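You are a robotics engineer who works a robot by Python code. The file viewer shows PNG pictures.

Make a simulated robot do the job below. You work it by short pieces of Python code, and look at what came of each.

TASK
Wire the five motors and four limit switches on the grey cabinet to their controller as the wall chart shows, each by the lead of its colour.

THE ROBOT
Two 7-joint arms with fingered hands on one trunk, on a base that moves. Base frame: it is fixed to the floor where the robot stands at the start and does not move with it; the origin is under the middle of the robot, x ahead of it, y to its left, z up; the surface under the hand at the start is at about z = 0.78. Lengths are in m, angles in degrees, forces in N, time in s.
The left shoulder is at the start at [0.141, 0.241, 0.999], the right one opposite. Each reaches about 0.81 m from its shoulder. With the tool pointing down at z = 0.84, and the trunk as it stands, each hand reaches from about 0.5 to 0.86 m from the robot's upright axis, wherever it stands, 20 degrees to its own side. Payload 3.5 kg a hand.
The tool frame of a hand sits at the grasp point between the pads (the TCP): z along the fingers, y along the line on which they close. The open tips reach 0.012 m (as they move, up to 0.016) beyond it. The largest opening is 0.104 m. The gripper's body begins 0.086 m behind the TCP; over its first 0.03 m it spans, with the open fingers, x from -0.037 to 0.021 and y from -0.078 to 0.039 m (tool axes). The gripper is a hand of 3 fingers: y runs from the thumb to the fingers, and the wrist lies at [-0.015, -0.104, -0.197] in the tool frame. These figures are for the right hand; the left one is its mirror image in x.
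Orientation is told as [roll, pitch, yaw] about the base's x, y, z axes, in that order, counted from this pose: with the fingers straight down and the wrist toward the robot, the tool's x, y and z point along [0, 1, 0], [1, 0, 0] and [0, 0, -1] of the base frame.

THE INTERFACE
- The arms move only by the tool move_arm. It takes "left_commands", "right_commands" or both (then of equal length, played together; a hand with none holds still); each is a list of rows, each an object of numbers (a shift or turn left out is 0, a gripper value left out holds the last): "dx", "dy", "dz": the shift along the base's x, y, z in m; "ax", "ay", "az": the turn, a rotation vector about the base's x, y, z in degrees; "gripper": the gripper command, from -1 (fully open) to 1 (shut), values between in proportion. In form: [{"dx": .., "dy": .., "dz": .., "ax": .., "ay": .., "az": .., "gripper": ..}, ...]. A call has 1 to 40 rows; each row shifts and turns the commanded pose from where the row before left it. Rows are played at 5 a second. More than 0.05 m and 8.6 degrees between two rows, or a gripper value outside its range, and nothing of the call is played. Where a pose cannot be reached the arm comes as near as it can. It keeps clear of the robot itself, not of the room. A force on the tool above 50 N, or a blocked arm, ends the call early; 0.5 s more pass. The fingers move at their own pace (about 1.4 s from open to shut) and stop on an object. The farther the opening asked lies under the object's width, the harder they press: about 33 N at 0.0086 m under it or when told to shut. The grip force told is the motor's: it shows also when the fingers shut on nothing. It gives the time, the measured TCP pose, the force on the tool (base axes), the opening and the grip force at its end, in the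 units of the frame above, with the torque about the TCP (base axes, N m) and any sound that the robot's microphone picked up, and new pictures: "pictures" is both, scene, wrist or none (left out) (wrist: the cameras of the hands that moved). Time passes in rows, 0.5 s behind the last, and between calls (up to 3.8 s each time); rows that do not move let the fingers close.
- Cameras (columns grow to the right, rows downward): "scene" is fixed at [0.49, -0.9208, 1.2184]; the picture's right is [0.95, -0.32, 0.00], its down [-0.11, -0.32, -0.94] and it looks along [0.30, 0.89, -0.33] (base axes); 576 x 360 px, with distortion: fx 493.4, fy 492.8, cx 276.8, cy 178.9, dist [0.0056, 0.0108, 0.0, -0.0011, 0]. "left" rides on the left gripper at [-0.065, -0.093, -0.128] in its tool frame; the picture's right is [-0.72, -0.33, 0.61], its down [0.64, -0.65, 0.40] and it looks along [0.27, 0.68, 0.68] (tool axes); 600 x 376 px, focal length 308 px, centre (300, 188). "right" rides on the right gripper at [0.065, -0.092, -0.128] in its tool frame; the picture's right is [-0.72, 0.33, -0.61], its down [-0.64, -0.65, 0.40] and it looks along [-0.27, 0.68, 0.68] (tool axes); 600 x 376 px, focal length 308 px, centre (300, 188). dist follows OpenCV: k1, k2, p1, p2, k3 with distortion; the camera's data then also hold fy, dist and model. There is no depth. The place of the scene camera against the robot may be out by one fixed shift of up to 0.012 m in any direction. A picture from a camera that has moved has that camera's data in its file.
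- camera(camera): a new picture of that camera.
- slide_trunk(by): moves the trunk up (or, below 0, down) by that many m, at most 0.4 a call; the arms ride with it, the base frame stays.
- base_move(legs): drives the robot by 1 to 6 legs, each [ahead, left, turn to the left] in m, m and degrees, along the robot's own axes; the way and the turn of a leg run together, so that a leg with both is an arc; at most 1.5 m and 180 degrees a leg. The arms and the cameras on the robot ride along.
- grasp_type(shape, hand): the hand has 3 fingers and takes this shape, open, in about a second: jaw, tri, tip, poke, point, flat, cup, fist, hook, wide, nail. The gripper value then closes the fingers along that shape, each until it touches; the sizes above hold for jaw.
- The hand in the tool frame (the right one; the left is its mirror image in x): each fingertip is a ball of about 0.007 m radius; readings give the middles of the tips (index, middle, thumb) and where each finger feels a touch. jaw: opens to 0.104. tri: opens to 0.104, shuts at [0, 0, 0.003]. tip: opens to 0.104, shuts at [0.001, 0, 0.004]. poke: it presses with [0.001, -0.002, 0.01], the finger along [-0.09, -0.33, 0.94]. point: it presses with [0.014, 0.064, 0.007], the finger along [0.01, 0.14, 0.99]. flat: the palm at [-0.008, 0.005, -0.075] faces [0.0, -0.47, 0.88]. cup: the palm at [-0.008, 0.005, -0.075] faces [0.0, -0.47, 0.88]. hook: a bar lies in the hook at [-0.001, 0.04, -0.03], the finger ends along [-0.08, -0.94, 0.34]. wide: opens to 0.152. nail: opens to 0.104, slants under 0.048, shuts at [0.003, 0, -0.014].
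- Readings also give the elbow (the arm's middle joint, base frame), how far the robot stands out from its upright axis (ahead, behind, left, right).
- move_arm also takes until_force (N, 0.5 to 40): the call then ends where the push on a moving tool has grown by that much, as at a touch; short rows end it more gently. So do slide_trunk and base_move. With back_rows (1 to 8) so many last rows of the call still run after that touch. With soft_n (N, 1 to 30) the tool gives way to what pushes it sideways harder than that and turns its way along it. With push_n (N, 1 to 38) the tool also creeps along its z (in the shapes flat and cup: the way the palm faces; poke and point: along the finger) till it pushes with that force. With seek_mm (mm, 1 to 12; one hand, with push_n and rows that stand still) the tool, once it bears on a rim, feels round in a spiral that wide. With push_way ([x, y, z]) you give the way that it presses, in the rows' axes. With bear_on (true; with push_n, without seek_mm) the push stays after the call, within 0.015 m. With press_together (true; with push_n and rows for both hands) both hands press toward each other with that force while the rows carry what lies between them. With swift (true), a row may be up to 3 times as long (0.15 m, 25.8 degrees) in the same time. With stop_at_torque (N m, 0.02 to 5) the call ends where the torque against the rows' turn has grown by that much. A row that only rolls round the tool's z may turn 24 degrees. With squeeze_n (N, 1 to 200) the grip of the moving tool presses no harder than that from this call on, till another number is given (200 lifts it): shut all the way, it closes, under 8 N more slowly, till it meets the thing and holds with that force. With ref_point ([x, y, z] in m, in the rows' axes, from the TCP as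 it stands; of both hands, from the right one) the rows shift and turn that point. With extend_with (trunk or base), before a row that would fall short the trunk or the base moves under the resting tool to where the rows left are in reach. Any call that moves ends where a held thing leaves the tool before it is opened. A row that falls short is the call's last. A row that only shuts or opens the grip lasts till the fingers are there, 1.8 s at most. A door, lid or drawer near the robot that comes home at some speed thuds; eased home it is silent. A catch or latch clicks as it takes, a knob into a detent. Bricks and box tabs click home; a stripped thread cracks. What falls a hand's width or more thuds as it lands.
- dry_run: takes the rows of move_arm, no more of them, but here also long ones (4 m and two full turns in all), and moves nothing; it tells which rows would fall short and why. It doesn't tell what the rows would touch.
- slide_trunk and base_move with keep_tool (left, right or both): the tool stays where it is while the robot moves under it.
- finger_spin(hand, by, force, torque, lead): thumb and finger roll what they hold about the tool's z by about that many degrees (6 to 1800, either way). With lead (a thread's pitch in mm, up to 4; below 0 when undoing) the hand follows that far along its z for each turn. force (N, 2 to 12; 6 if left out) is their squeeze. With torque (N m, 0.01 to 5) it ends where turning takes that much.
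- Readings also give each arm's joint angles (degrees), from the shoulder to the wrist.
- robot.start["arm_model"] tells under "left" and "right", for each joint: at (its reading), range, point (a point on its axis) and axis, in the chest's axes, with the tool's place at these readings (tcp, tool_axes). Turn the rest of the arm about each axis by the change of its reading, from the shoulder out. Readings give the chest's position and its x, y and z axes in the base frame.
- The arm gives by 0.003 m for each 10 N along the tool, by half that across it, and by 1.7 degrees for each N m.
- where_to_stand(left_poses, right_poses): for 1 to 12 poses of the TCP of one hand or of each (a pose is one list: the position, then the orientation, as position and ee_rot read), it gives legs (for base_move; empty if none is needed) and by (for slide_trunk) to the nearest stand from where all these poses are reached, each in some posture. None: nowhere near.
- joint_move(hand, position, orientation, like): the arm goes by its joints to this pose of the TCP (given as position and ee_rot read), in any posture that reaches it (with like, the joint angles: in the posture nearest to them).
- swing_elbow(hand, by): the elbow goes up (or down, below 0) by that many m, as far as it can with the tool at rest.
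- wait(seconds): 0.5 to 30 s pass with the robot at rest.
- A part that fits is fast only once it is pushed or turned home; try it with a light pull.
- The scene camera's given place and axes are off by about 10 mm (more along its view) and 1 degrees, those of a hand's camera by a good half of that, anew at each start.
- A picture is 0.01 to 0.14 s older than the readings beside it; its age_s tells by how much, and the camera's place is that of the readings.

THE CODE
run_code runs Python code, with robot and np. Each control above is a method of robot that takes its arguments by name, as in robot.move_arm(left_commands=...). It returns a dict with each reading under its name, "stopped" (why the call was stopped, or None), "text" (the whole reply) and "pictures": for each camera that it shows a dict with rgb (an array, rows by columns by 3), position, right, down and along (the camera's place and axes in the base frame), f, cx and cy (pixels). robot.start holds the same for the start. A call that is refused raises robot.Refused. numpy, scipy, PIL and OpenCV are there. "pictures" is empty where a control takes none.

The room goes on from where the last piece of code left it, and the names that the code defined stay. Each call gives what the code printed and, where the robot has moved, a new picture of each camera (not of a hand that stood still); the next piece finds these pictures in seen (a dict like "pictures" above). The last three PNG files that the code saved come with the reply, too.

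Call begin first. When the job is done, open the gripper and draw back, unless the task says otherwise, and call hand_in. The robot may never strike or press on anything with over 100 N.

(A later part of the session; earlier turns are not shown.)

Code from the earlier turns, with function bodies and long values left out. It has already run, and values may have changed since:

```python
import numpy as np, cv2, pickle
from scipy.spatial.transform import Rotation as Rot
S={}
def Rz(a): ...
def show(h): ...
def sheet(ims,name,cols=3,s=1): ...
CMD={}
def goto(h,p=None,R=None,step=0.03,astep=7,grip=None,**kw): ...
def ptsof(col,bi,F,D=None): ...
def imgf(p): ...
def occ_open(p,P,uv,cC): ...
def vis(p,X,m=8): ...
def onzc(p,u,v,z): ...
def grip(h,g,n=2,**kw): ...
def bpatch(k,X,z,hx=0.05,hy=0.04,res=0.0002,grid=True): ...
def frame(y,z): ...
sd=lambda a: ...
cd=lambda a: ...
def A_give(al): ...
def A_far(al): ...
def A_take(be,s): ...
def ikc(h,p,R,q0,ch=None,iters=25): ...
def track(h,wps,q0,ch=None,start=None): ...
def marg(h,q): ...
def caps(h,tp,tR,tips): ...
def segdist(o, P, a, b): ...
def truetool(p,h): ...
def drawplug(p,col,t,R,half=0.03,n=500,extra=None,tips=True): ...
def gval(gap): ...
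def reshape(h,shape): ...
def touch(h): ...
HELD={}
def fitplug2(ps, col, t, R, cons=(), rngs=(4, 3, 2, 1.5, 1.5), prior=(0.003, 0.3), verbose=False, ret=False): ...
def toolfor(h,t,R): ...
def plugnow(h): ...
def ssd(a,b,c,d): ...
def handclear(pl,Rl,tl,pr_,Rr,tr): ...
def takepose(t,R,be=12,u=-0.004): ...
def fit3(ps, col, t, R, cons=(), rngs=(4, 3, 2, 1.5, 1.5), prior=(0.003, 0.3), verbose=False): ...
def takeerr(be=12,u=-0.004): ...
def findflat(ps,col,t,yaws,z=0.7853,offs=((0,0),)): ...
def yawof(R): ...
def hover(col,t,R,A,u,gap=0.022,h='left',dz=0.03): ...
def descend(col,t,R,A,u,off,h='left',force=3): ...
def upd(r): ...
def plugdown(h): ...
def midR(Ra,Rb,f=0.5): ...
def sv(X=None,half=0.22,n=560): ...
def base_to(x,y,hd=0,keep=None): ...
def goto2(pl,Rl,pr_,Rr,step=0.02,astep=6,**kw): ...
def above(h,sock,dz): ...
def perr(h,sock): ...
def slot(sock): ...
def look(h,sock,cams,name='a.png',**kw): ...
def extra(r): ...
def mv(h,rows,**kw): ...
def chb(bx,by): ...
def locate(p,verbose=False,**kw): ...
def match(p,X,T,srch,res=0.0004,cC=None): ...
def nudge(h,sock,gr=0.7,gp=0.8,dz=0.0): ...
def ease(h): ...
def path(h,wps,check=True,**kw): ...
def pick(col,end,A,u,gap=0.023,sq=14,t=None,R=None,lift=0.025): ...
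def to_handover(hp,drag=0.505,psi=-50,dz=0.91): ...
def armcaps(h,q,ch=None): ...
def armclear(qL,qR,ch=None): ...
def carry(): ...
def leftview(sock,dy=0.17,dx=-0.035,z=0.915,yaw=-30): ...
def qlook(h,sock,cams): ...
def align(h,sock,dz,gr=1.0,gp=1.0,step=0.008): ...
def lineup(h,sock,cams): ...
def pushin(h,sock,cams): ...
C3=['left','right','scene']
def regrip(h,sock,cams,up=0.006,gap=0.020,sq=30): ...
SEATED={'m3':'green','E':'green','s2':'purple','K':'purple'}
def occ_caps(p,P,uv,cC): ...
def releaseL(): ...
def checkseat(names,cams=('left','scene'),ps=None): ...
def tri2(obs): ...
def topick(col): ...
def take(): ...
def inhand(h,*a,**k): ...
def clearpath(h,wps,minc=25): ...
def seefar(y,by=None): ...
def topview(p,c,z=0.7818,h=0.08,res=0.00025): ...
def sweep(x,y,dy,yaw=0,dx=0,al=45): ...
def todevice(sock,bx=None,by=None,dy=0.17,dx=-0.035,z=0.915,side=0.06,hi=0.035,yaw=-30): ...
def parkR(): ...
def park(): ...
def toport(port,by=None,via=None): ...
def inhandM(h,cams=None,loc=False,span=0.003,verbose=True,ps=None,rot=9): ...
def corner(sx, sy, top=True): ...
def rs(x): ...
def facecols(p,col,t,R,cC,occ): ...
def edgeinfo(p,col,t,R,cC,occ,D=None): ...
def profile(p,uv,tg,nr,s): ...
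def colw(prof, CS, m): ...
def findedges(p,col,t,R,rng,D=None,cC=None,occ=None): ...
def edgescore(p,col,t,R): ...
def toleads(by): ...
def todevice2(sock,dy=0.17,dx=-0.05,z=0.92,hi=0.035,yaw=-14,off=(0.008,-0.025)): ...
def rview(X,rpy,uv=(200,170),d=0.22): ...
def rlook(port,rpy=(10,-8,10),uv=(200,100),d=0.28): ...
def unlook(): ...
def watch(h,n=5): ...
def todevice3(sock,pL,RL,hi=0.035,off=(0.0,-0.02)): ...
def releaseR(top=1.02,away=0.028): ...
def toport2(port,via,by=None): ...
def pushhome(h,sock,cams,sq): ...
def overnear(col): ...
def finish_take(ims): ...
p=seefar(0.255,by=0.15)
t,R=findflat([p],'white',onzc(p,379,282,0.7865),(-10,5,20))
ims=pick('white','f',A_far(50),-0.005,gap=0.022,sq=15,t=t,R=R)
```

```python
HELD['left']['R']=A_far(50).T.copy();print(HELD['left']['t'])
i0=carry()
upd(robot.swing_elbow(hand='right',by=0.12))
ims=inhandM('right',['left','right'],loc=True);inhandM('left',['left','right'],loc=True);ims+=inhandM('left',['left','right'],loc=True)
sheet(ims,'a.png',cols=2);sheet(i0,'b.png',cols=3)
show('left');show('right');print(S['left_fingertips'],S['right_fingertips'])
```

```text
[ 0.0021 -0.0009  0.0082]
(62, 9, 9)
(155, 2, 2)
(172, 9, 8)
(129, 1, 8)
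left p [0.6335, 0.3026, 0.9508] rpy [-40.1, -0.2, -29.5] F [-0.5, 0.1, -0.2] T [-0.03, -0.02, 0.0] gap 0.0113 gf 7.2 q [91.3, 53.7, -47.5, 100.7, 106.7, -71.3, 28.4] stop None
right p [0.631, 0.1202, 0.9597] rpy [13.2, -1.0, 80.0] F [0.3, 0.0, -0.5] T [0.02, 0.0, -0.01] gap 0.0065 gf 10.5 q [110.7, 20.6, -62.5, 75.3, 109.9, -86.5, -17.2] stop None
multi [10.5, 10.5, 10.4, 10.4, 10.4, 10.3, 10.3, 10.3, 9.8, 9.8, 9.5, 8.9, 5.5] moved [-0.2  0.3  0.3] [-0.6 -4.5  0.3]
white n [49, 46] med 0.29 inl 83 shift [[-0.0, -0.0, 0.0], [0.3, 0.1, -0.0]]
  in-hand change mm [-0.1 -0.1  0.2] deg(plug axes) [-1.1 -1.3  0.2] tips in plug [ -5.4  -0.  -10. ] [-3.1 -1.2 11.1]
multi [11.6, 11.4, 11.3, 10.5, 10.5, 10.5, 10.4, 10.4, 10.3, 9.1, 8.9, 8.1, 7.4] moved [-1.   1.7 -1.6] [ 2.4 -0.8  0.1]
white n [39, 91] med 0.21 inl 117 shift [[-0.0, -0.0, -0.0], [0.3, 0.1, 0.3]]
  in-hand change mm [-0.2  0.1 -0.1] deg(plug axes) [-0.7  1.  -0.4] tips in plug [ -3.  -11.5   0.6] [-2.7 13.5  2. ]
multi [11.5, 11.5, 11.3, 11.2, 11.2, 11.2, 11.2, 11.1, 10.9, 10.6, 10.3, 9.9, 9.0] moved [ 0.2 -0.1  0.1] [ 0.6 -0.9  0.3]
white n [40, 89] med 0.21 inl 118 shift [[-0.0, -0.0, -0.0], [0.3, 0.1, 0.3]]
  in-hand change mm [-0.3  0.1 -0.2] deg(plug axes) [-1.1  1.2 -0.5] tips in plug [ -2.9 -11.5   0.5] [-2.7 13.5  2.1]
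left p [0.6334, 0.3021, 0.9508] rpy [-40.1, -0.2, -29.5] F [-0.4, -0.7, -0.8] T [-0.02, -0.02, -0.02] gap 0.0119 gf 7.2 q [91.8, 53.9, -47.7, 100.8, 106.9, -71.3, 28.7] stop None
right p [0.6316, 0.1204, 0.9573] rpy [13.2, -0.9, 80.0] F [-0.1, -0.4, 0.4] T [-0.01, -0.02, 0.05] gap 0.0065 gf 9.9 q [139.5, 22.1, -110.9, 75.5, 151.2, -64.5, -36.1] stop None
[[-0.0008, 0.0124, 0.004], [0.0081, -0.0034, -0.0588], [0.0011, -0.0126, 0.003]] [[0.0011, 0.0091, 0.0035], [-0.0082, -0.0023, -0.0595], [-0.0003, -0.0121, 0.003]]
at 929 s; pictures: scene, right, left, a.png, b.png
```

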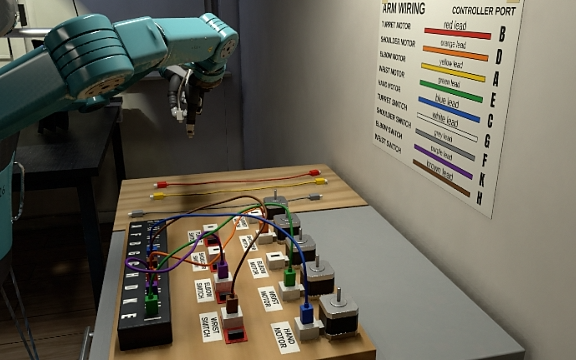

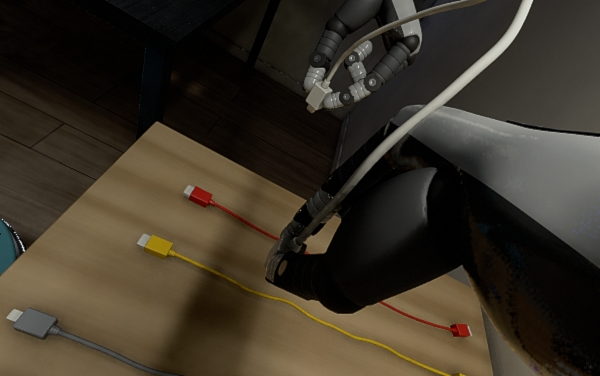

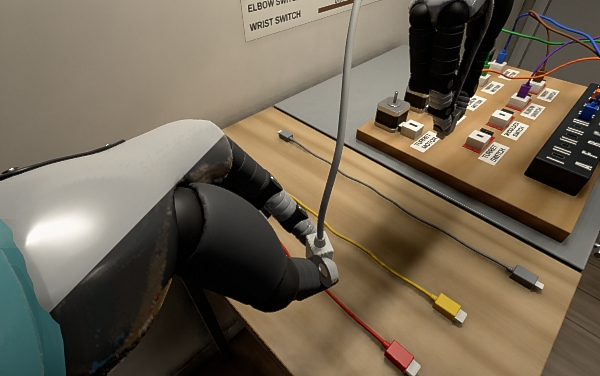

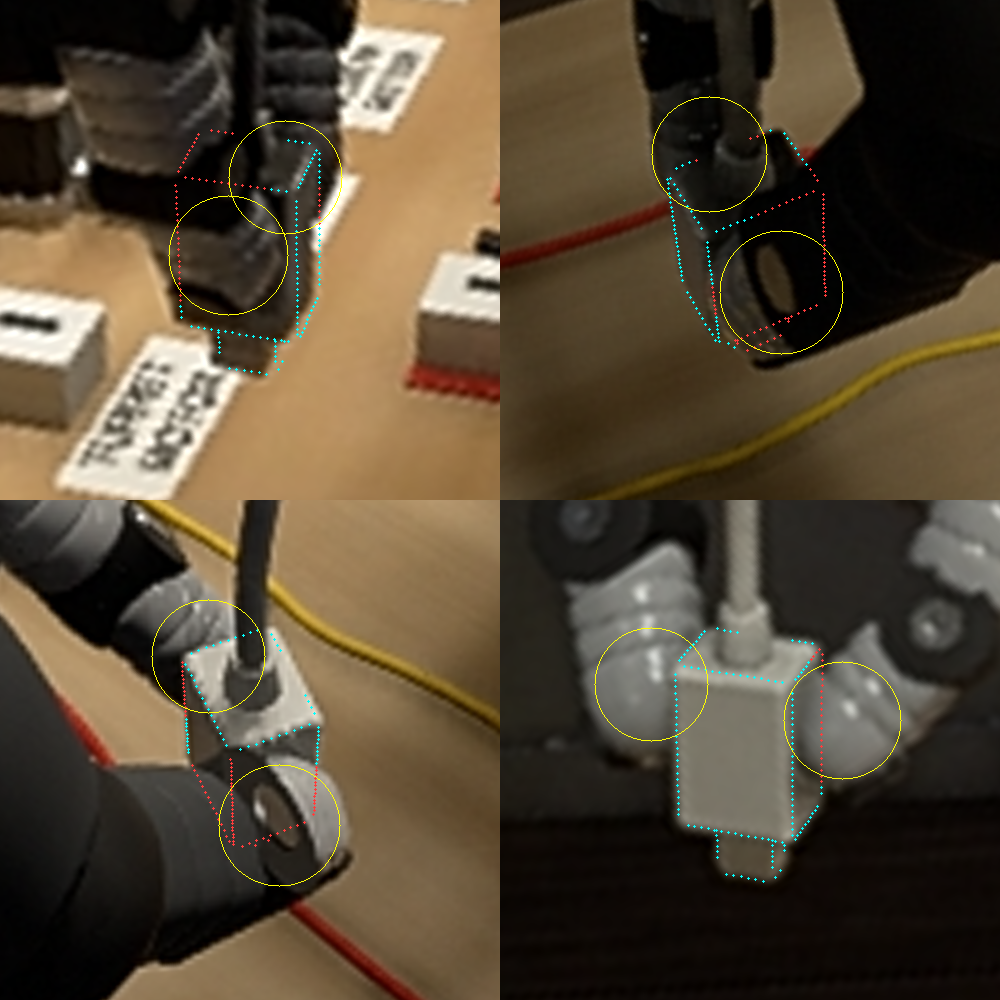

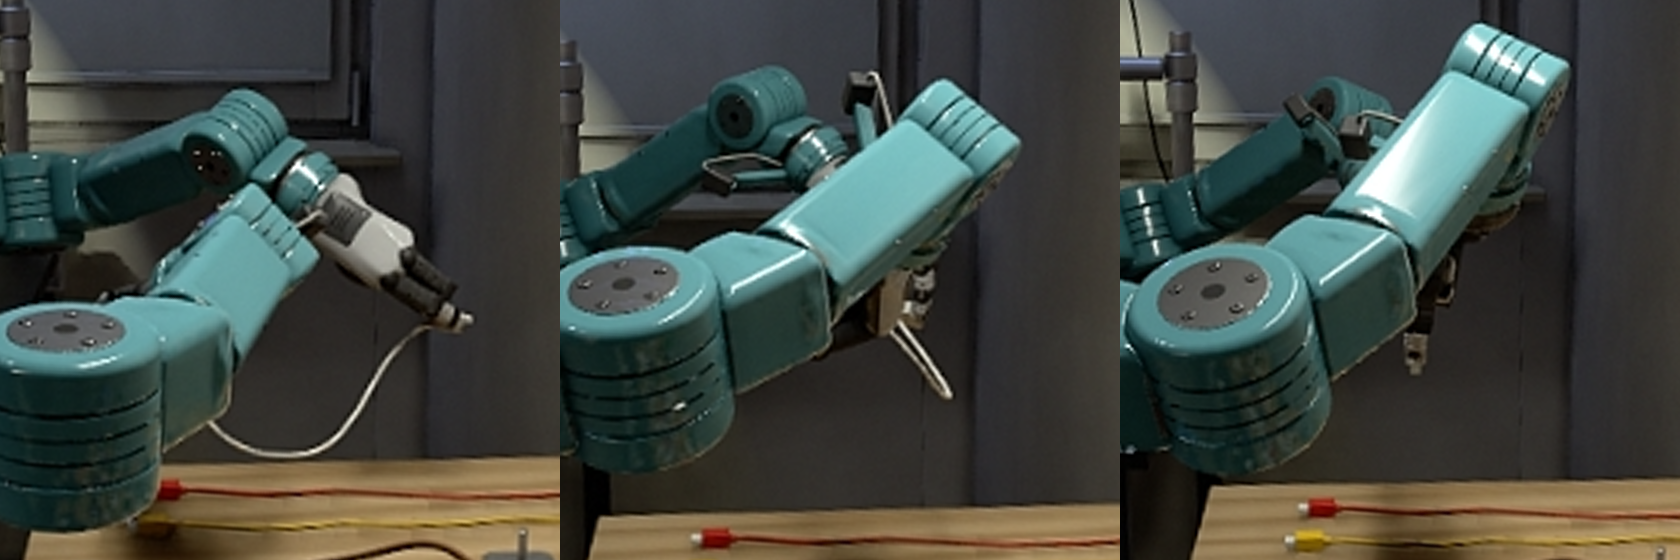

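```python
ims=todevice('s0',dy=0.16,dx=-0.05,z=0.905,yaw=-14);sheet(ims,'a.png',cols=3);print(S['left_fingertips'],S['right_fingertips'])
```

```text
base [0.024, 0.0699, -0.7] None
elbow [0.4145, -0.2641, 1.1348]
left p [0.5787, 0.0553, 0.9064] rpy [-39.5, 0.3, -17.1] F [0.1, 0.0, -1.1] T [-0.02, 0.0, -0.02] gap 0.0108 gf 6.9 q [92.7, 34.8, -60.8, 112.6, 69.7, -63.1, 71.0] stop None
right p [0.6292, -0.1034, 0.8816] rpy [14.5, -6.5, 78.2] F [-0.2, 0.4, -0.6] T [-0.01, 0.01, -0.02] gap 0.0065 gf 9.7 q [119.8, 38.7, -98.4, 67.5, 141.0, -74.6, -52.1] stop None
elbow [0.4074, -0.3453, 1.0448]
multi [9.9, 9.8, 9.8, 9.8, 9.8, 9.8, 9.8, 9.8, 9.6, 9.3, 8.2, 7.6, 6.6] moved [-0.1  0.9  0.6] [3.2 3.9 1.3]
white n [60, 58, 45] med 0.22 inl 136 shift [[0.0, 0.0, 0.0], [-0.0, 0.0, -0.0], [-0.0, -0.0, -0.0]]
  in-hand change mm [-0.  0.  0.] deg(plug axes) [ 0.1 -0.  -0.2] tips in plug [-5.3 -0.5 -9.4] [-4.5 -0.5 11.8]
locate left 22 med err 0.073 [-0.1  0.   1.1] [-0.03  0.07 -0.02]
locate right 8 med err 0.163 [ 0.8 -0.6 -0.8] [ 0.02 -0.12 -0.04]
white n [64, 58, 47] med 0.25 inl 143 shift [[0.0, -0.0, 0.0], [-0.0, 0.0, -0.0], [-0.0, -0.0, -0.0]]
  in-hand change mm [ 0.  0. -0.] deg(plug axes) [-0.2 -0.1  0.2] tips in plug [-5.3 -0.4 -9.4] [-4.4 -0.5 11.8]
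  tongue tip vs s0 (ex,ey,z) mm [ 1.5  2.8 33.5] tilt deg [ 3.7 -1.4 -3.2]
[[-0.0002, 0.0124, 0.003], [0.0081, -0.0034, -0.0588], [0.0, -0.0131, 0.0039]] [[0.0011, 0.0091, 0.0035], [-0.0082, -0.0023, -0.0595], [-0.0003, -0.0121, 0.003]]
at 936 s; pictures: scene, right, left, b.png, a.png
```

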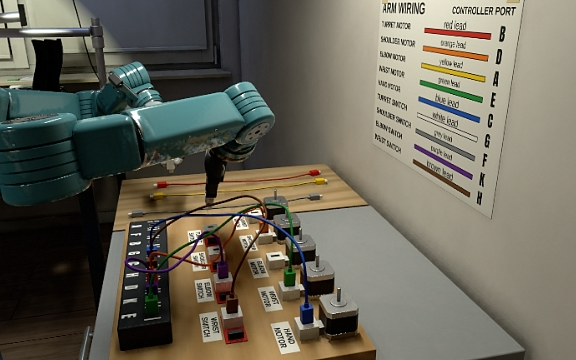

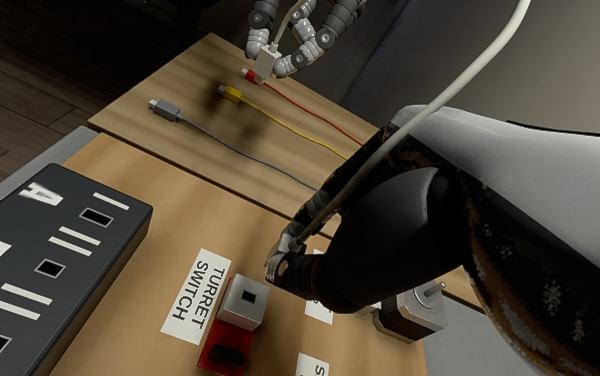

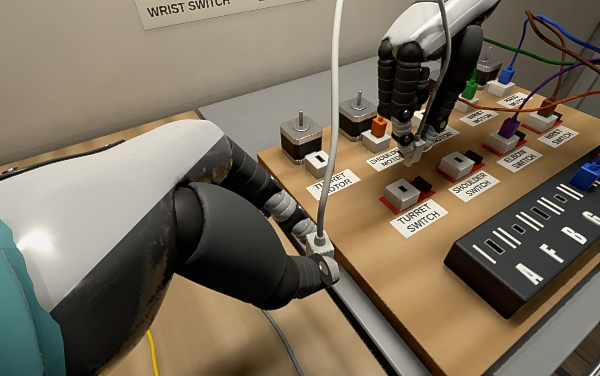

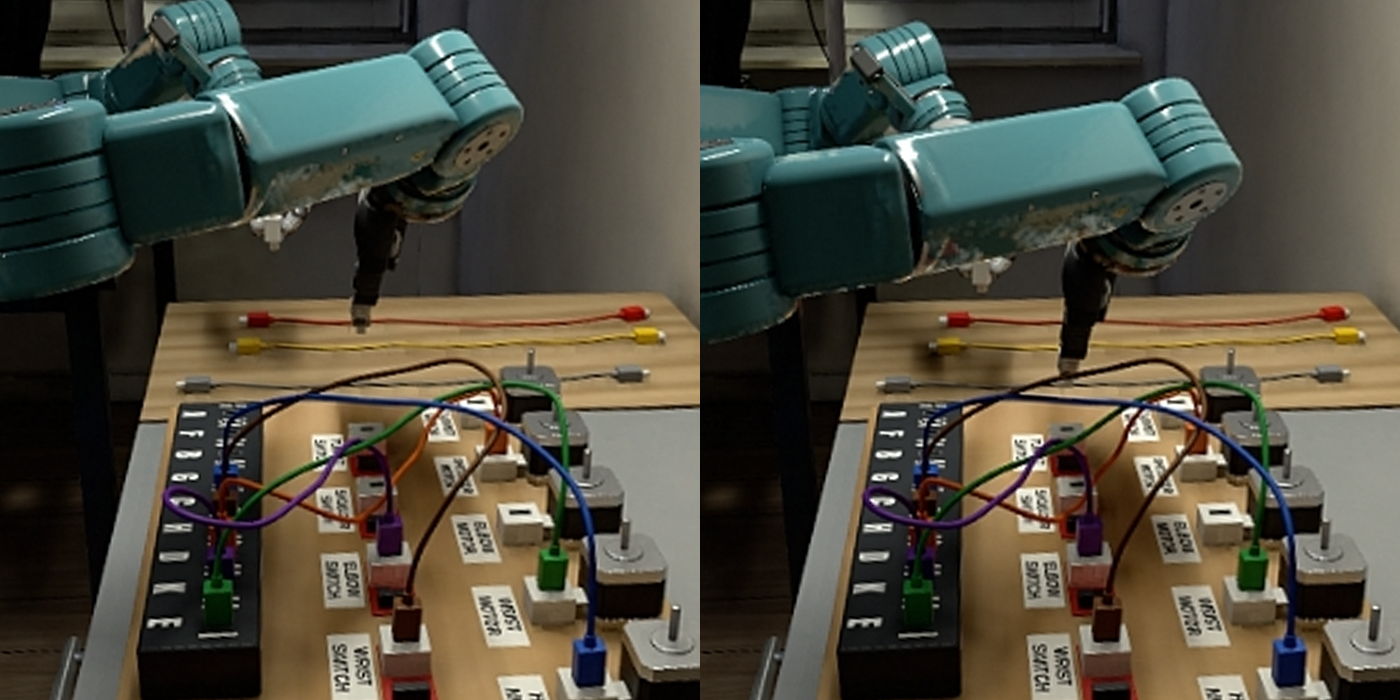

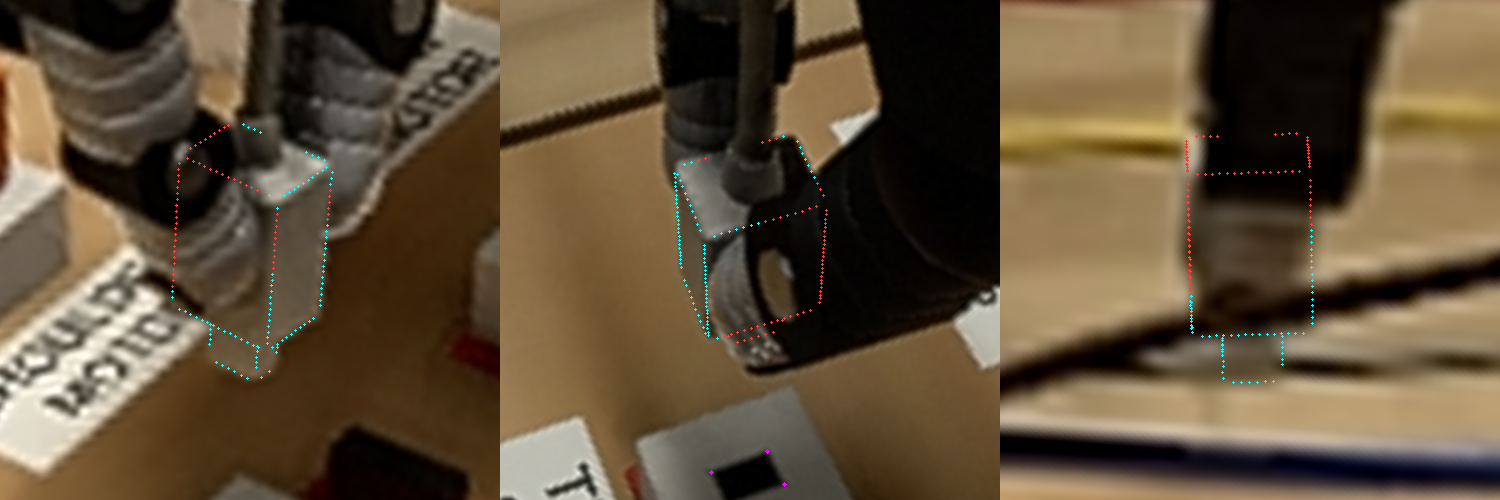

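```python
CH=['left','right']
qlook('right','s0',CH);ims=lineup('right','s0',CH);show('right')
r=mv('right',[dict(dz=-0.001)]*8,until_force=5);show('right');print(S['right_fingertips'])
i2,e,a=qlook('right','s0',CH);sheet(ims+i2,'a.png',cols=2)
```

```text
loc ['left', 'right'] shift 0.0  tongue tip vs s0 (ex,ey,z) mm [ 1.5  2.8 33.4] tilt deg [ 3.5 -1.4 -3.1]
   loc ['left', 'right'] shift 0.0  tongue tip vs s0 (ex,ey,z) mm [ 0.1 -1.2  8.5] tilt deg [-2.4  0.4 -0.5]
   loc ['left', 'right'] shift 0.0  tongue tip vs s0 (ex,ey,z) mm [ 0.2 -0.3  3. ] tilt deg [ 0.8 -0.1  0.7]
right p [0.6285, -0.105, 0.8506] rpy [15.2, -4.2, 81.7] F [0.3, -0.8, 0.2] T [-0.02, 0.04, -0.01] gap 0.0065 gf 9.9 q [116.5, 36.1, -98.4, 64.0, 139.4, -77.2, -55.9] stop None
right p [0.6307, -0.1047, 0.8458] rpy [15.1, -4.2, 81.8] F [-0.6, -0.8, 0.6] T [0.01, -0.02, 0.0] gap 0.0066 gf 10.2 q [115.8, 35.7, -98.1, 63.4, 139.0, -77.1, -56.3] stop stopped in row 8 (right hand): the force on the tool changed by as much as was asked; the commanded pose now lies on the row's line, as far along as the tool got
[[0.0011, 0.0091, 0.0035], [-0.0082, -0.0023, -0.0595], [-0.0003, -0.0121, 0.003]]
   loc ['left', 'right'] shift 0.0  tongue tip vs s0 (ex,ey,z) mm [ 0.7 -0.1 -1.8] tilt deg [-0.4  2.  -0.8]
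at 941 s; pictures: scene, right, a.png
```

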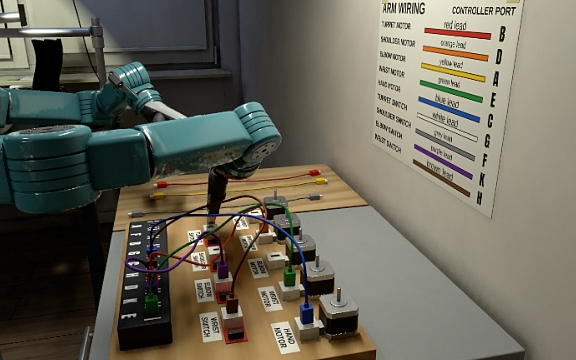

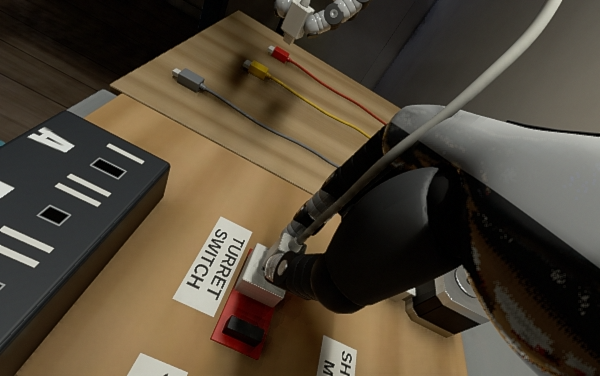

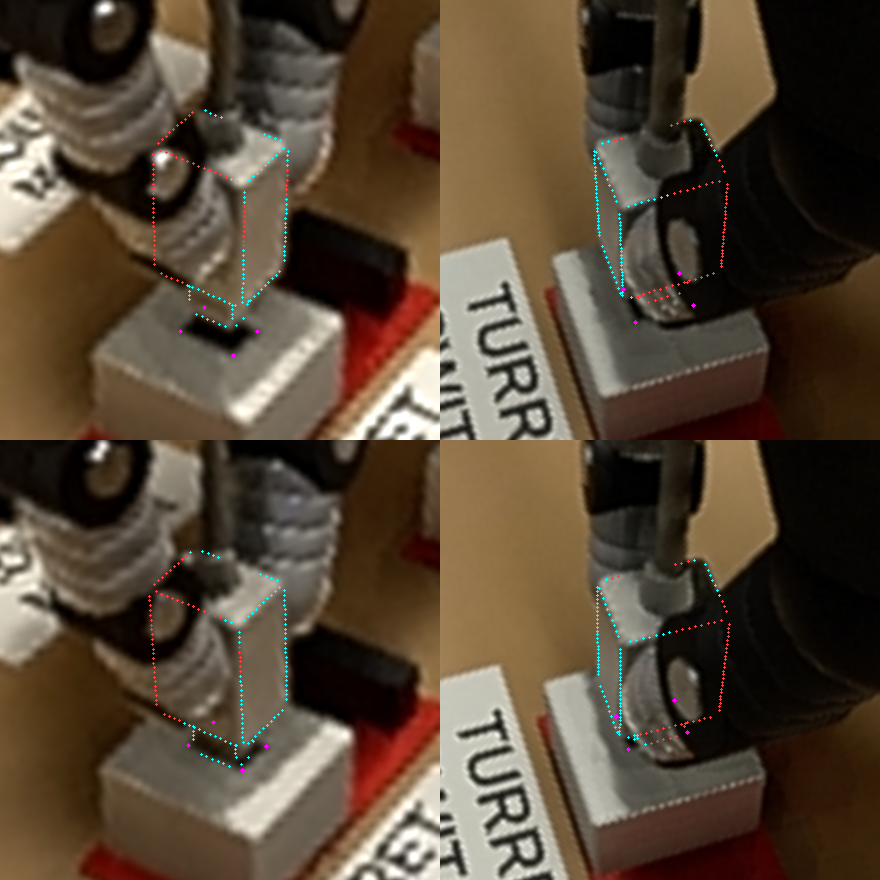

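```python
nudge('right','s0',0.6,0.7);qlook('right','s0',CH)
i2,ok=pushhome('right','s0',CH,14);sheet(i2,'a.png',cols=2);print(S['right_fingertips'])
```

```text
loc ['left', 'right'] shift 0.0  tongue tip vs s0 (ex,ey,z) mm [ 0.4 -0.1 -1.9] tilt deg [-0.6 -0.1 -1.3]
right p [0.6283, -0.1043, 0.8454] rpy [14.1, -4.7, 82.1] F [0.5, -0.6, 4.9] T [-0.06, 0.02, 0.03] gap 0.0064 gf 14.0 q [115.6, 36.6, -97.6, 65.0, 138.6, -76.1, -56.6] stop None
   loc ['left', 'right'] shift 0.0  tongue tip vs s0 (ex,ey,z) mm [ 0.4  0.1 -2.3] tilt deg [ 0.5 -0.8 -1.2]
  extra {'heard': 'snap'}
right p [0.6295, -0.1039, 0.8376] rpy [14.2, -4.8, 82.2] F [-0.2, -1.5, 9.8] T [-0.04, -0.04, -0.01] gap 0.0071 gf 14.0 q [114.5, 36.7, -97.4, 65.0, 138.2, -75.6, -57.1] stop None
   loc ['left', 'right'] shift 0.0  tongue tip vs s0 (ex,ey,z) mm [ 0.5  0.1 -8.3] tilt deg [ 0.6 -1.  -1. ]
SNAP
[[0.0011, 0.0091, 0.0035], [-0.0082, -0.0023, -0.0595], [-0.0003, -0.0121, 0.003]]
at 946 s; pictures: scene, right, a.png
```

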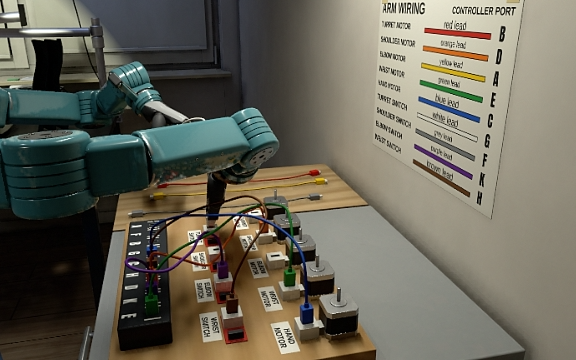

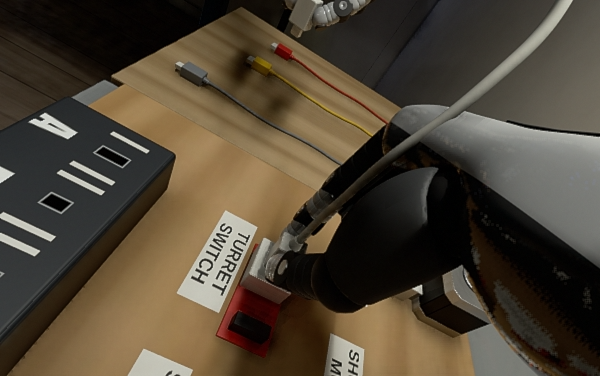

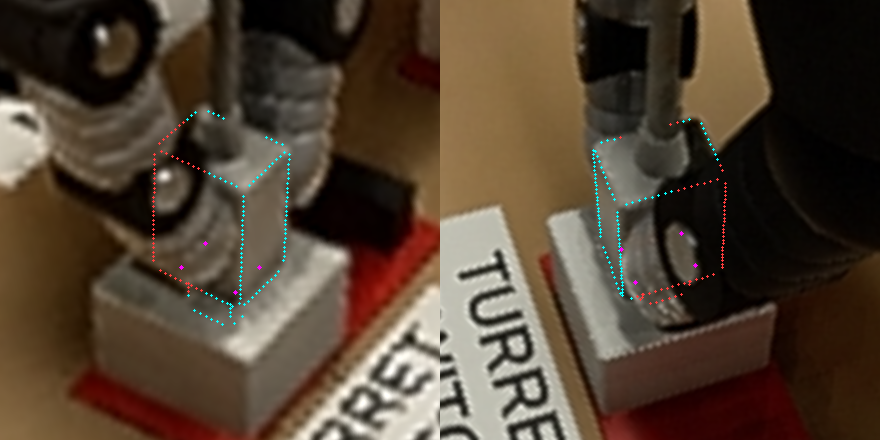

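```python
SEATED['s0']='white'
ims=releaseR(1.04);ims=inhandM('left',C3,loc=True);sheet(ims,'a.png',cols=3)
```

```text
right p [0.6289, -0.1051, 0.8391] rpy [14.4, -4.6, 82.1] F [0.4, 0.6, 0.0] T [0.0, 0.01, 0.0] gap 0.0071 gf 13.9 q [114.8, 36.8, -97.2, 65.4, 137.9, -75.7, -56.6] stop None
right p [0.6573, -0.1073, 0.8979] rpy [14.3, -4.7, 82.2] F [1.2, 0.4, 0.1] T [0.01, 0.01, 0.05] gap 0.0211 gf 0.0 q [118.8, 28.7, -95.5, 48.1, 139.8, -86.7, -58.6] stop None
locate left 22 med err 0.065 [-0.7 -0.8 -0.6] [-0.11  0.02  0.01]
locate right 6 med err 0.087 [ 0.5  1.  -0.6] [-0.   -0.04 -0.02]
white n [28, 79] med 0.25 inl 93 shift [[0.1, 0.0, 0.0], [-0.1, -0.0, -0.0]]
  in-hand change mm [-0.1  0.8  0.5] deg(plug axes) [ 0.8 -3.7  2.4] tips in plug [ -3.9 -10.5   2.4] [-3.1 13.3  2.3]
Traceback (most recent call last):
  File "code145", line 2, in <module>
    ims=releaseR(1.04);ims=inhandM('left',C3,loc=True);sheet(ims,'a.png',cols=3)
  File "code129", line 8, in releaseR
    path('right',[(np.r_[(p_+d*away)[:2],top],CMD['right'][1])],step=0.008,until_force=4);show('right')
    ~~~~^^^^^^^^^^^^^^^^^^^^^^^^^^^^^^^^^^^^^^^^^^^^^^^^^^^^^^^^^^^^^^^^^^^^^^^^^^^^^^^^^
  File "code56", line 8, in path
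    if not tx.startswith('every row'): raise RuntimeError(tx)
                                       ^^^^^^^^^^^^^^^^^^^^^^
RuntimeError: right hand would fall short: row 1 (row 1: the arm is stretched; short by 0.012 m and 0.0 degrees; no clear posture reaches the last pose from here; it does with the base 0.1 m ahead and 0.0 to the left; it does with the tool turned by [18.0, -23.0, -7.0] degrees about the base axes; with extend_with the robot looks for a place from which the rows are in reach)
right fingertips at the last pose, as now bent (base frame): [[0.658, -0.09, 1.037], [0.675, -0.118, 1.082], [0.653, -0.125, 1.035]]
at 953 s; pictures: scene, right
```

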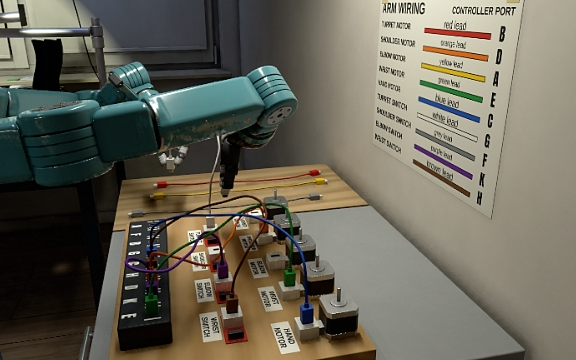

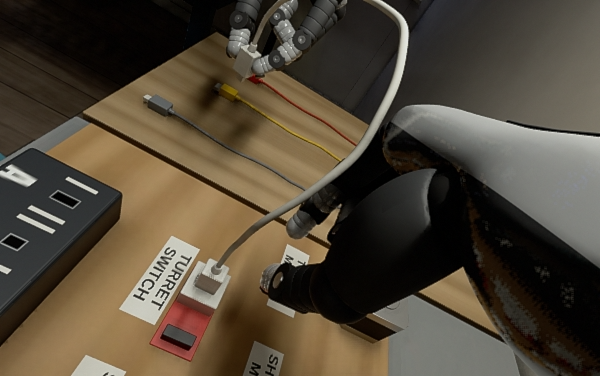

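```python
Rr_=CMD['right'][1]
path('right',[(np.array([0.665,-0.125,0.97]),Rr_),(np.array([0.66,-0.19,1.035]),Rr_)],step=0.008,until_force=4);show('right')
ims=inhandM('left',C3,loc=True);sheet(ims,'a.png',cols=3)
```

```text
Traceback (most recent call last):
  File "code146", line 2, in <module>
    path('right',[(np.array([0.665,-0.125,0.97]),Rr_),(np.array([0.66,-0.19,1.035]),Rr_)],step=0.008,until_force=4);show('right')
    ~~~~^^^^^^^^^^^^^^^^^^^^^^^^^^^^^^^^^^^^^^^^^^^^^^^^^^^^^^^^^^^^^^^^^^^^^^^^^^^^^^^^^^^^^^^^^^^^^^^^^^^^^^^^^^^
  File "code56", line 8, in path
    if not tx.startswith('every row'): raise RuntimeError(tx)
                                       ^^^^^^^^^^^^^^^^^^^^^^
RuntimeError: right hand would fall short: row 2 (row 2: the arm is stretched; short by 0.06 m and 0.0 degrees; no clear posture reaches the last pose from here; it does with the base 0.1 m ahead and 0.0 to the left; it does with the tool turned by [18.0, -23.0, -7.0] degrees about the base axes; with extend_with the robot looks for a place from which the rows are in reach)
right fingertips at the last pose, as now bent (base frame): [[0.66, -0.172, 1.032], [0.678, -0.2, 1.077], [0.656, -0.208, 1.03]]
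at 953 s; pictures: scene
```

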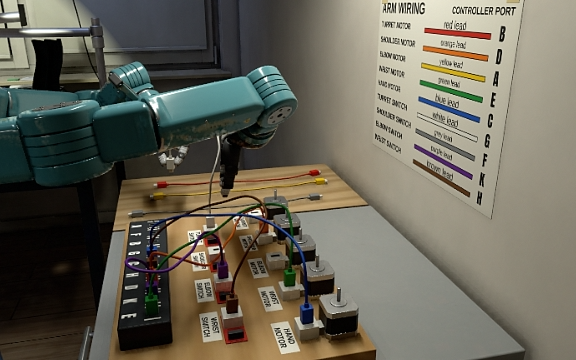

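```python
Ry=lambda a:Rot.from_euler('y',a,degrees=True).as_matrix()
Rr_=CMD['right'][1]
path('right',[(np.array([0.66,-0.11,0.98]),Rr_),(np.array([0.665,-0.15,1.04]),Rz(-10)@Ry(-14)@Rr_)],step=0.008,astep=2,until_force=4);show('right')
ims=inhandM('left',C3,loc=True);sheet(ims,'a.png',cols=3)
```

```text
right p [0.6643, -0.1488, 1.0389] rpy [0.3, -6.5, 73.4] F [-0.2, 0.0, -0.2] T [0.02, 0.01, 0.04] gap 0.0211 gf 0.1 q [134.2, 36.4, -92.1, 54.7, 133.7, -84.3, -49.1] stop None
multi [11.5, 11.3, 11.0, 10.1, 10.1, 10.1, 10.1, 10.1, 10.1, 10.1, 10.0, 10.0, 10.0] moved [ 0.7 -0.2  0.8] [-1.3  1.7  0.2]
white n [31, 83, 96] med 0.24 inl 188 shift [[-0.0, -0.0, -0.0], [-0.0, 0.0, 0.0], [0.0, -0.0, -0.1]]
  in-hand change mm [ 0.  0. -0.] deg(plug axes) [ 0.3 -0.   0.2] tips in plug [ -5.1 -10.7   2.1] [-4.1 13.1  2.5]
at 960 s; pictures: scene, right, left, a.png
```

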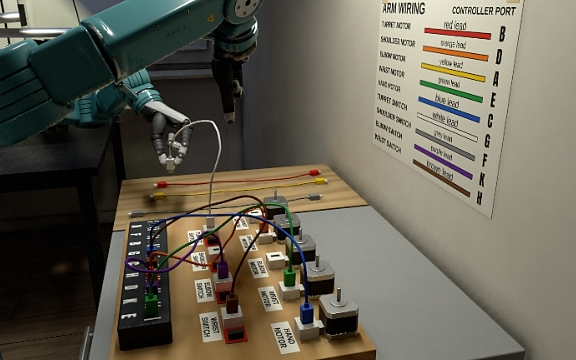

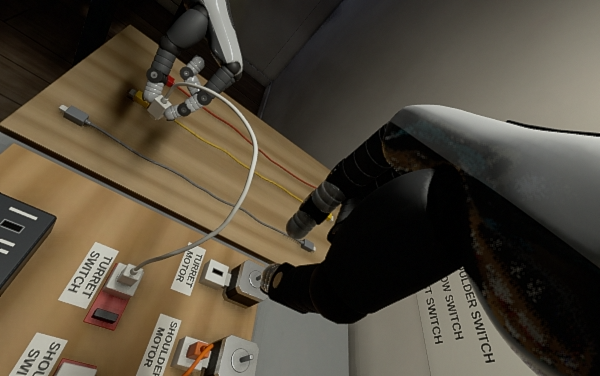

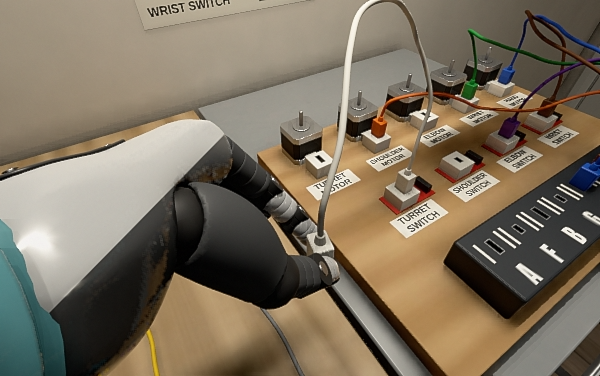

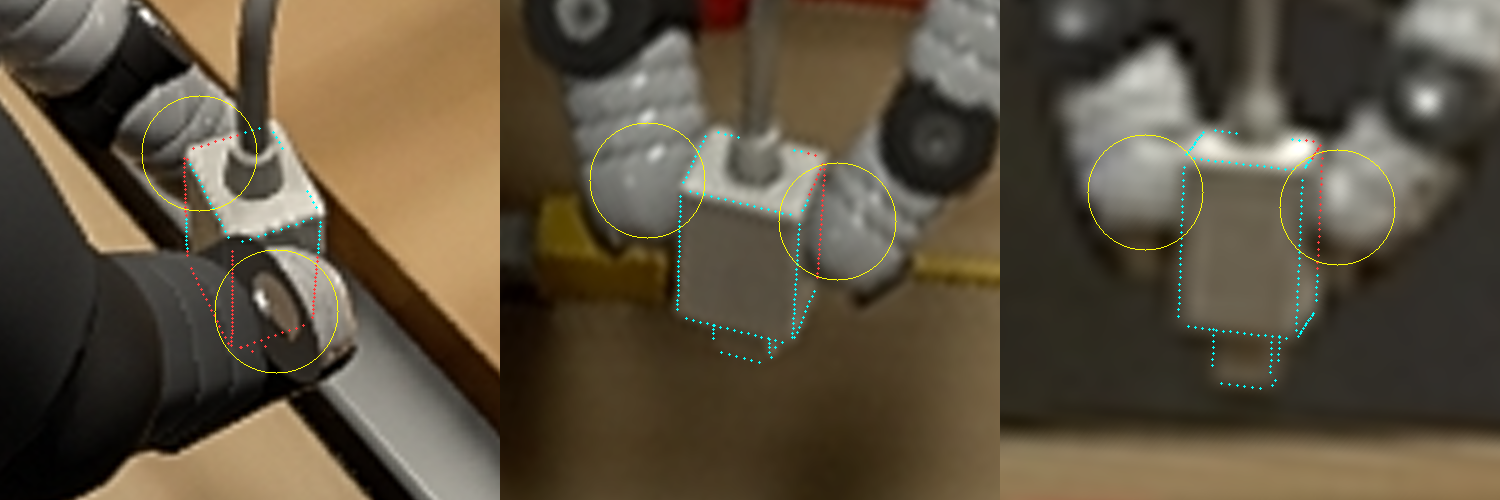

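```python
park()
ims=toport2('G',[[0.53,-0.02,0.915],[0.515,-0.11,0.905]]);sheet(ims,'a.png',cols=3)
```

```text
right p [0.4236, -0.4126, 1.0495] rpy [0.1, -20.3, -0.3] F [-0.8, 0.7, 0.2] T [-0.03, 0.01, 0.01] gap 0.0211 gf 0.0 q [149.5, 107.1, -71.8, 121.4, 95.5, -88.5, 14.9] stop None
base [-0.041, -0.0931, -0.7] None
left p [0.5786, 0.0522, 0.906] rpy [-39.5, 0.2, -17.1] F [-0.1, 0.6, -0.8] T [-0.01, 0.02, 0.03] gap 0.0113 gf 6.7 q [88.0, 49.9, -50.1, 97.4, 92.6, -64.1, 37.2] stop None
left p [0.5205, -0.192, 0.8868] rpy [-41.3, -2.3, -3.3] F [-0.3, 0.2, 0.2] T [0.0, -0.01, -0.02] gap 0.0106 gf 6.2 q [90.6, 18.4, -65.4, 112.4, 41.6, -72.4, 96.8] stop None
base [-0.1127, -0.088, -0.7] None
view tcp [ 0.434 -0.329  0.884] cam [ 0.318 -0.307  1.007]
  arm clearance (127, 3, 1)
right p [0.4339, -0.3268, 0.8848] rpy [10.2, -8.0, 10.2] F [0.6, 0.1, 0.3] T [0.02, 0.0, 0.02] gap 0.0211 gf 0.1 q [123.9, 73.2, -94.2, 128.8, 71.1, -57.7, 55.1] stop None
multi [10.0, 10.0, 9.7, 9.7, 9.7, 9.7, 9.7, 9.7, 9.7, 9.7, 9.7, 9.4, 7.6] moved [-0.4 -0.4  0.5] [1.2 3.  3.1]
white n [28, 64, 86] med 0.27 inl 133 shift [[0.0, -0.0, 0.0], [-0.0, 0.0, 0.0], [-0.1, -0.0, -0.1]]
  in-hand change mm [-0.  0. -0.] deg(plug axes) [ 0.3 -0.  -0.2] tips in plug [ -6.3 -11.1   1. ] [-3.9 14.4  1.4]
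[[-0.0018, 0.0128, 0.0038], [0.0081, -0.0034, -0.0588], [-0.0007, -0.0128, 0.0029]]
locate left 11 med err 0.117 [ 0.8 -0.  -0.1] [-0.04  0.01 -0.06]
locate right 14 med err 0.136 [-0.1 -1.  -0.2] [-0.07 -0.04  0.03]
white n [31, 79, 95] med 0.3 inl 156 shift [[-0.0, -0.0, -0.0], [-0.0, 0.0, -0.0], [0.4, 0.0, 0.1]]
  in-hand change mm [-0.5  0.6 -1. ] deg(plug axes) [ 0.6 -5.1 -4.6] tips in plug [ -4.2 -11.    1.3] [-3.9 14.6  1.4]
  tongue tip vs G (ex,ey,z) mm [-0.1  4.8 26.8] tilt deg [ 2.2 -1.8 -1.8]
at 989 s; pictures: scene, right, left, b.png, a.png
```

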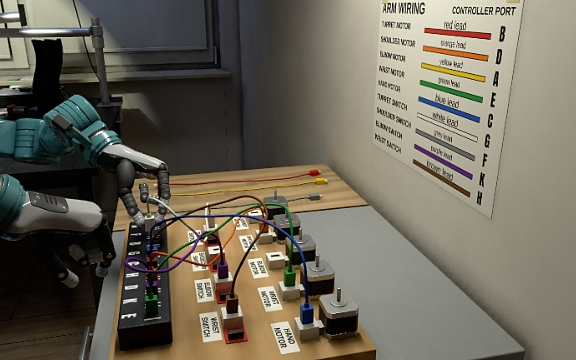

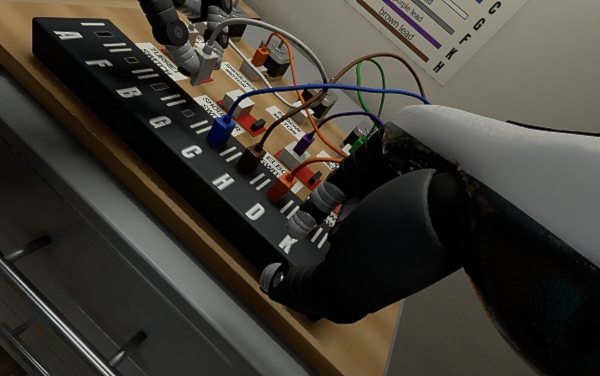

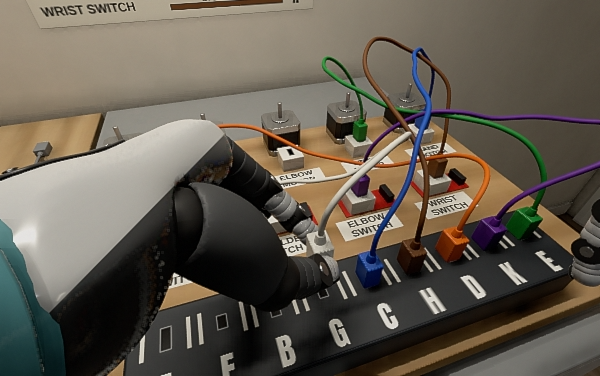

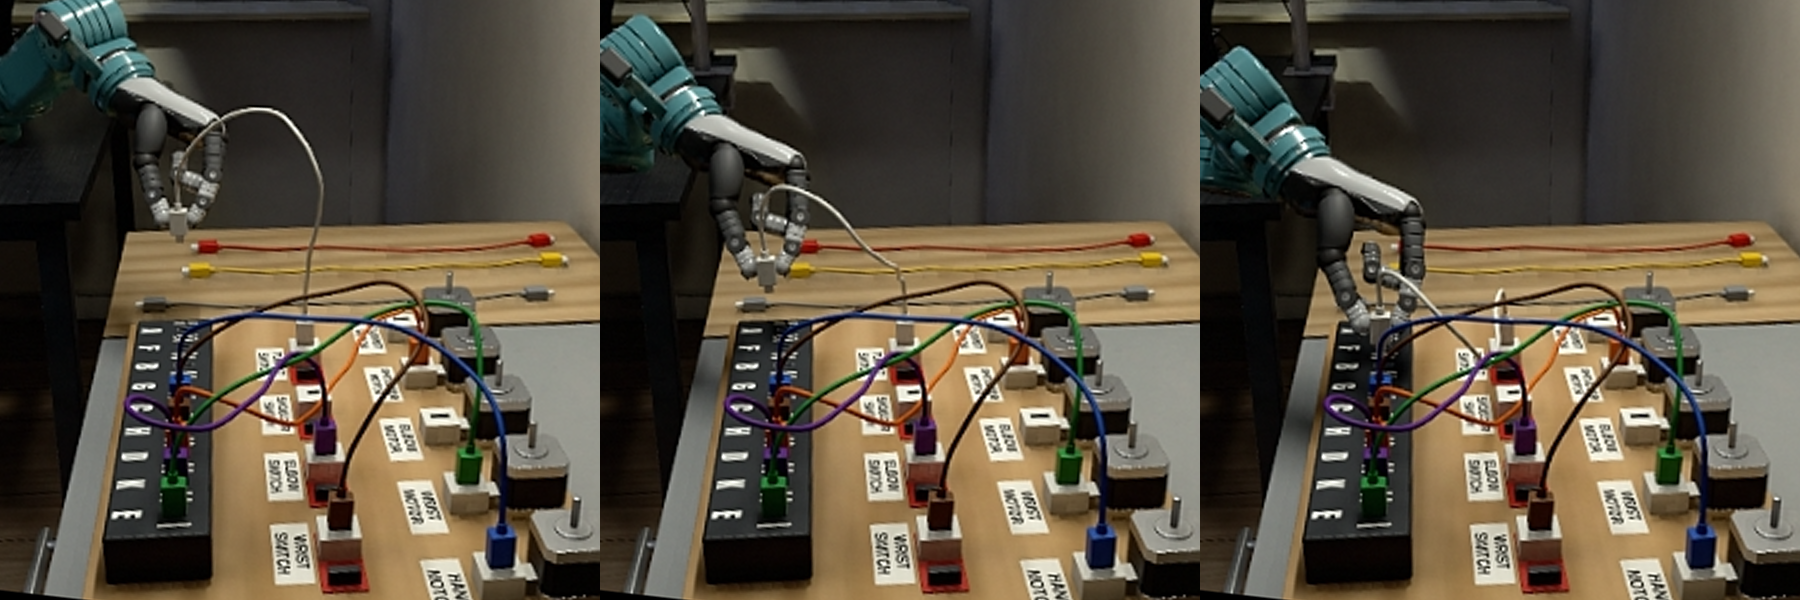

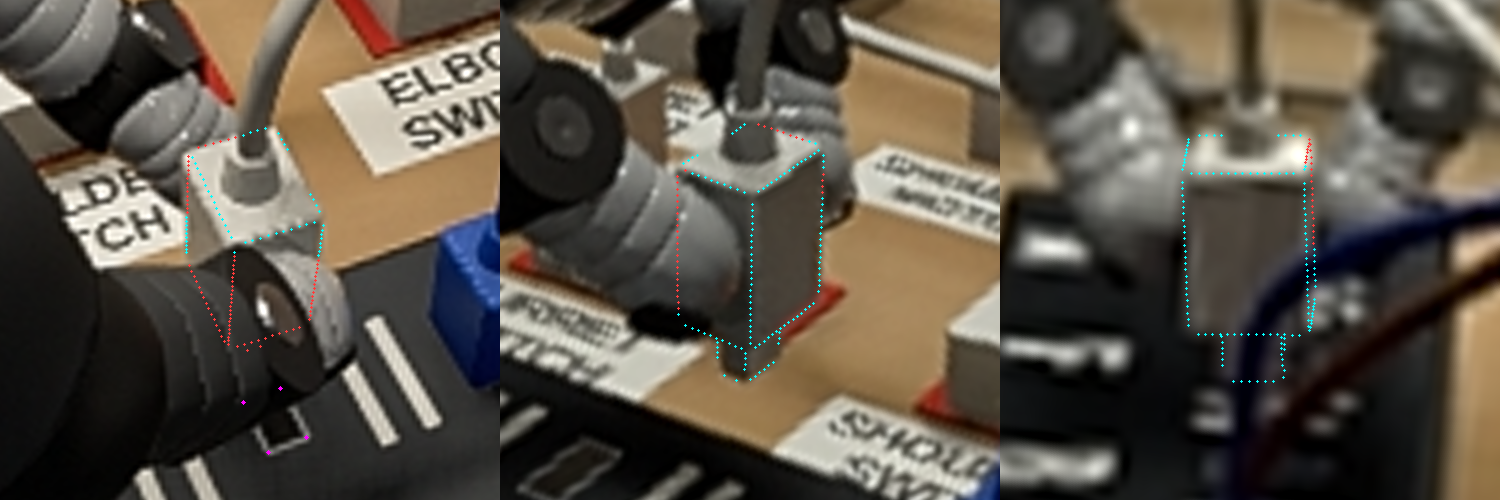

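```python
inhandM('left',C3,loc=True);qlook('left','G',C3)
ims=lineup('left','G',C3);show('left')
sheet(ims,'a.png',cols=3)
```

```text
multi [10.2, 9.7, 9.7, 9.7, 9.7, 9.7, 9.7, 9.7, 9.7, 9.7, 9.7, 9.2, 8.2] moved [ 0.7 -0.8  0.1] [-4.   0.4  4.4]
white n [35, 57, 85] med 0.32 inl 134 shift [[0.0, 0.0, 0.0], [-0.0, -0.0, -0.0], [-0.1, 0.0, 0.0]]
  in-hand change mm [-0.1  0.1  0. ] deg(plug axes) [-0.2  0.  -0.3] tips in plug [ -5.6 -11.5   0. ] [-3.4 14.   2. ]
   loc ['left', 'right'] shift 0.0004  tongue tip vs G (ex,ey,z) mm [-0.   4.8 26.8] tilt deg [ 2.2 -1.9 -1.9]
   loc ['left', 'right'] shift 0.0001  tongue tip vs G (ex,ey,z) mm [0.1 0.4 7.9] tilt deg [ 0.3 -0.7  0.4]
   loc ['left', 'right'] shift 0.0001  tongue tip vs G (ex,ey,z) mm [0.9 1.2 1. ] tilt deg [ 1.  -4.  -0.9]
   loc ['left', 'right'] shift 0.0001  tongue tip vs G (ex,ey,z) mm [ 0.1 -0.5  3.2] tilt deg [ 0.5 -1.4  0.2]
left p [0.5192, -0.1949, 0.8635] rpy [-43.8, 1.8, -0.9] F [1.0, 0.3, -0.3] T [0.01, 0.01, -0.02] gap 0.0118 gf 7.2 q [89.1, 14.3, -64.8, 93.6, 45.4, -62.2, 88.9] stop None
at 992 s; pictures: scene, left, a.png
```

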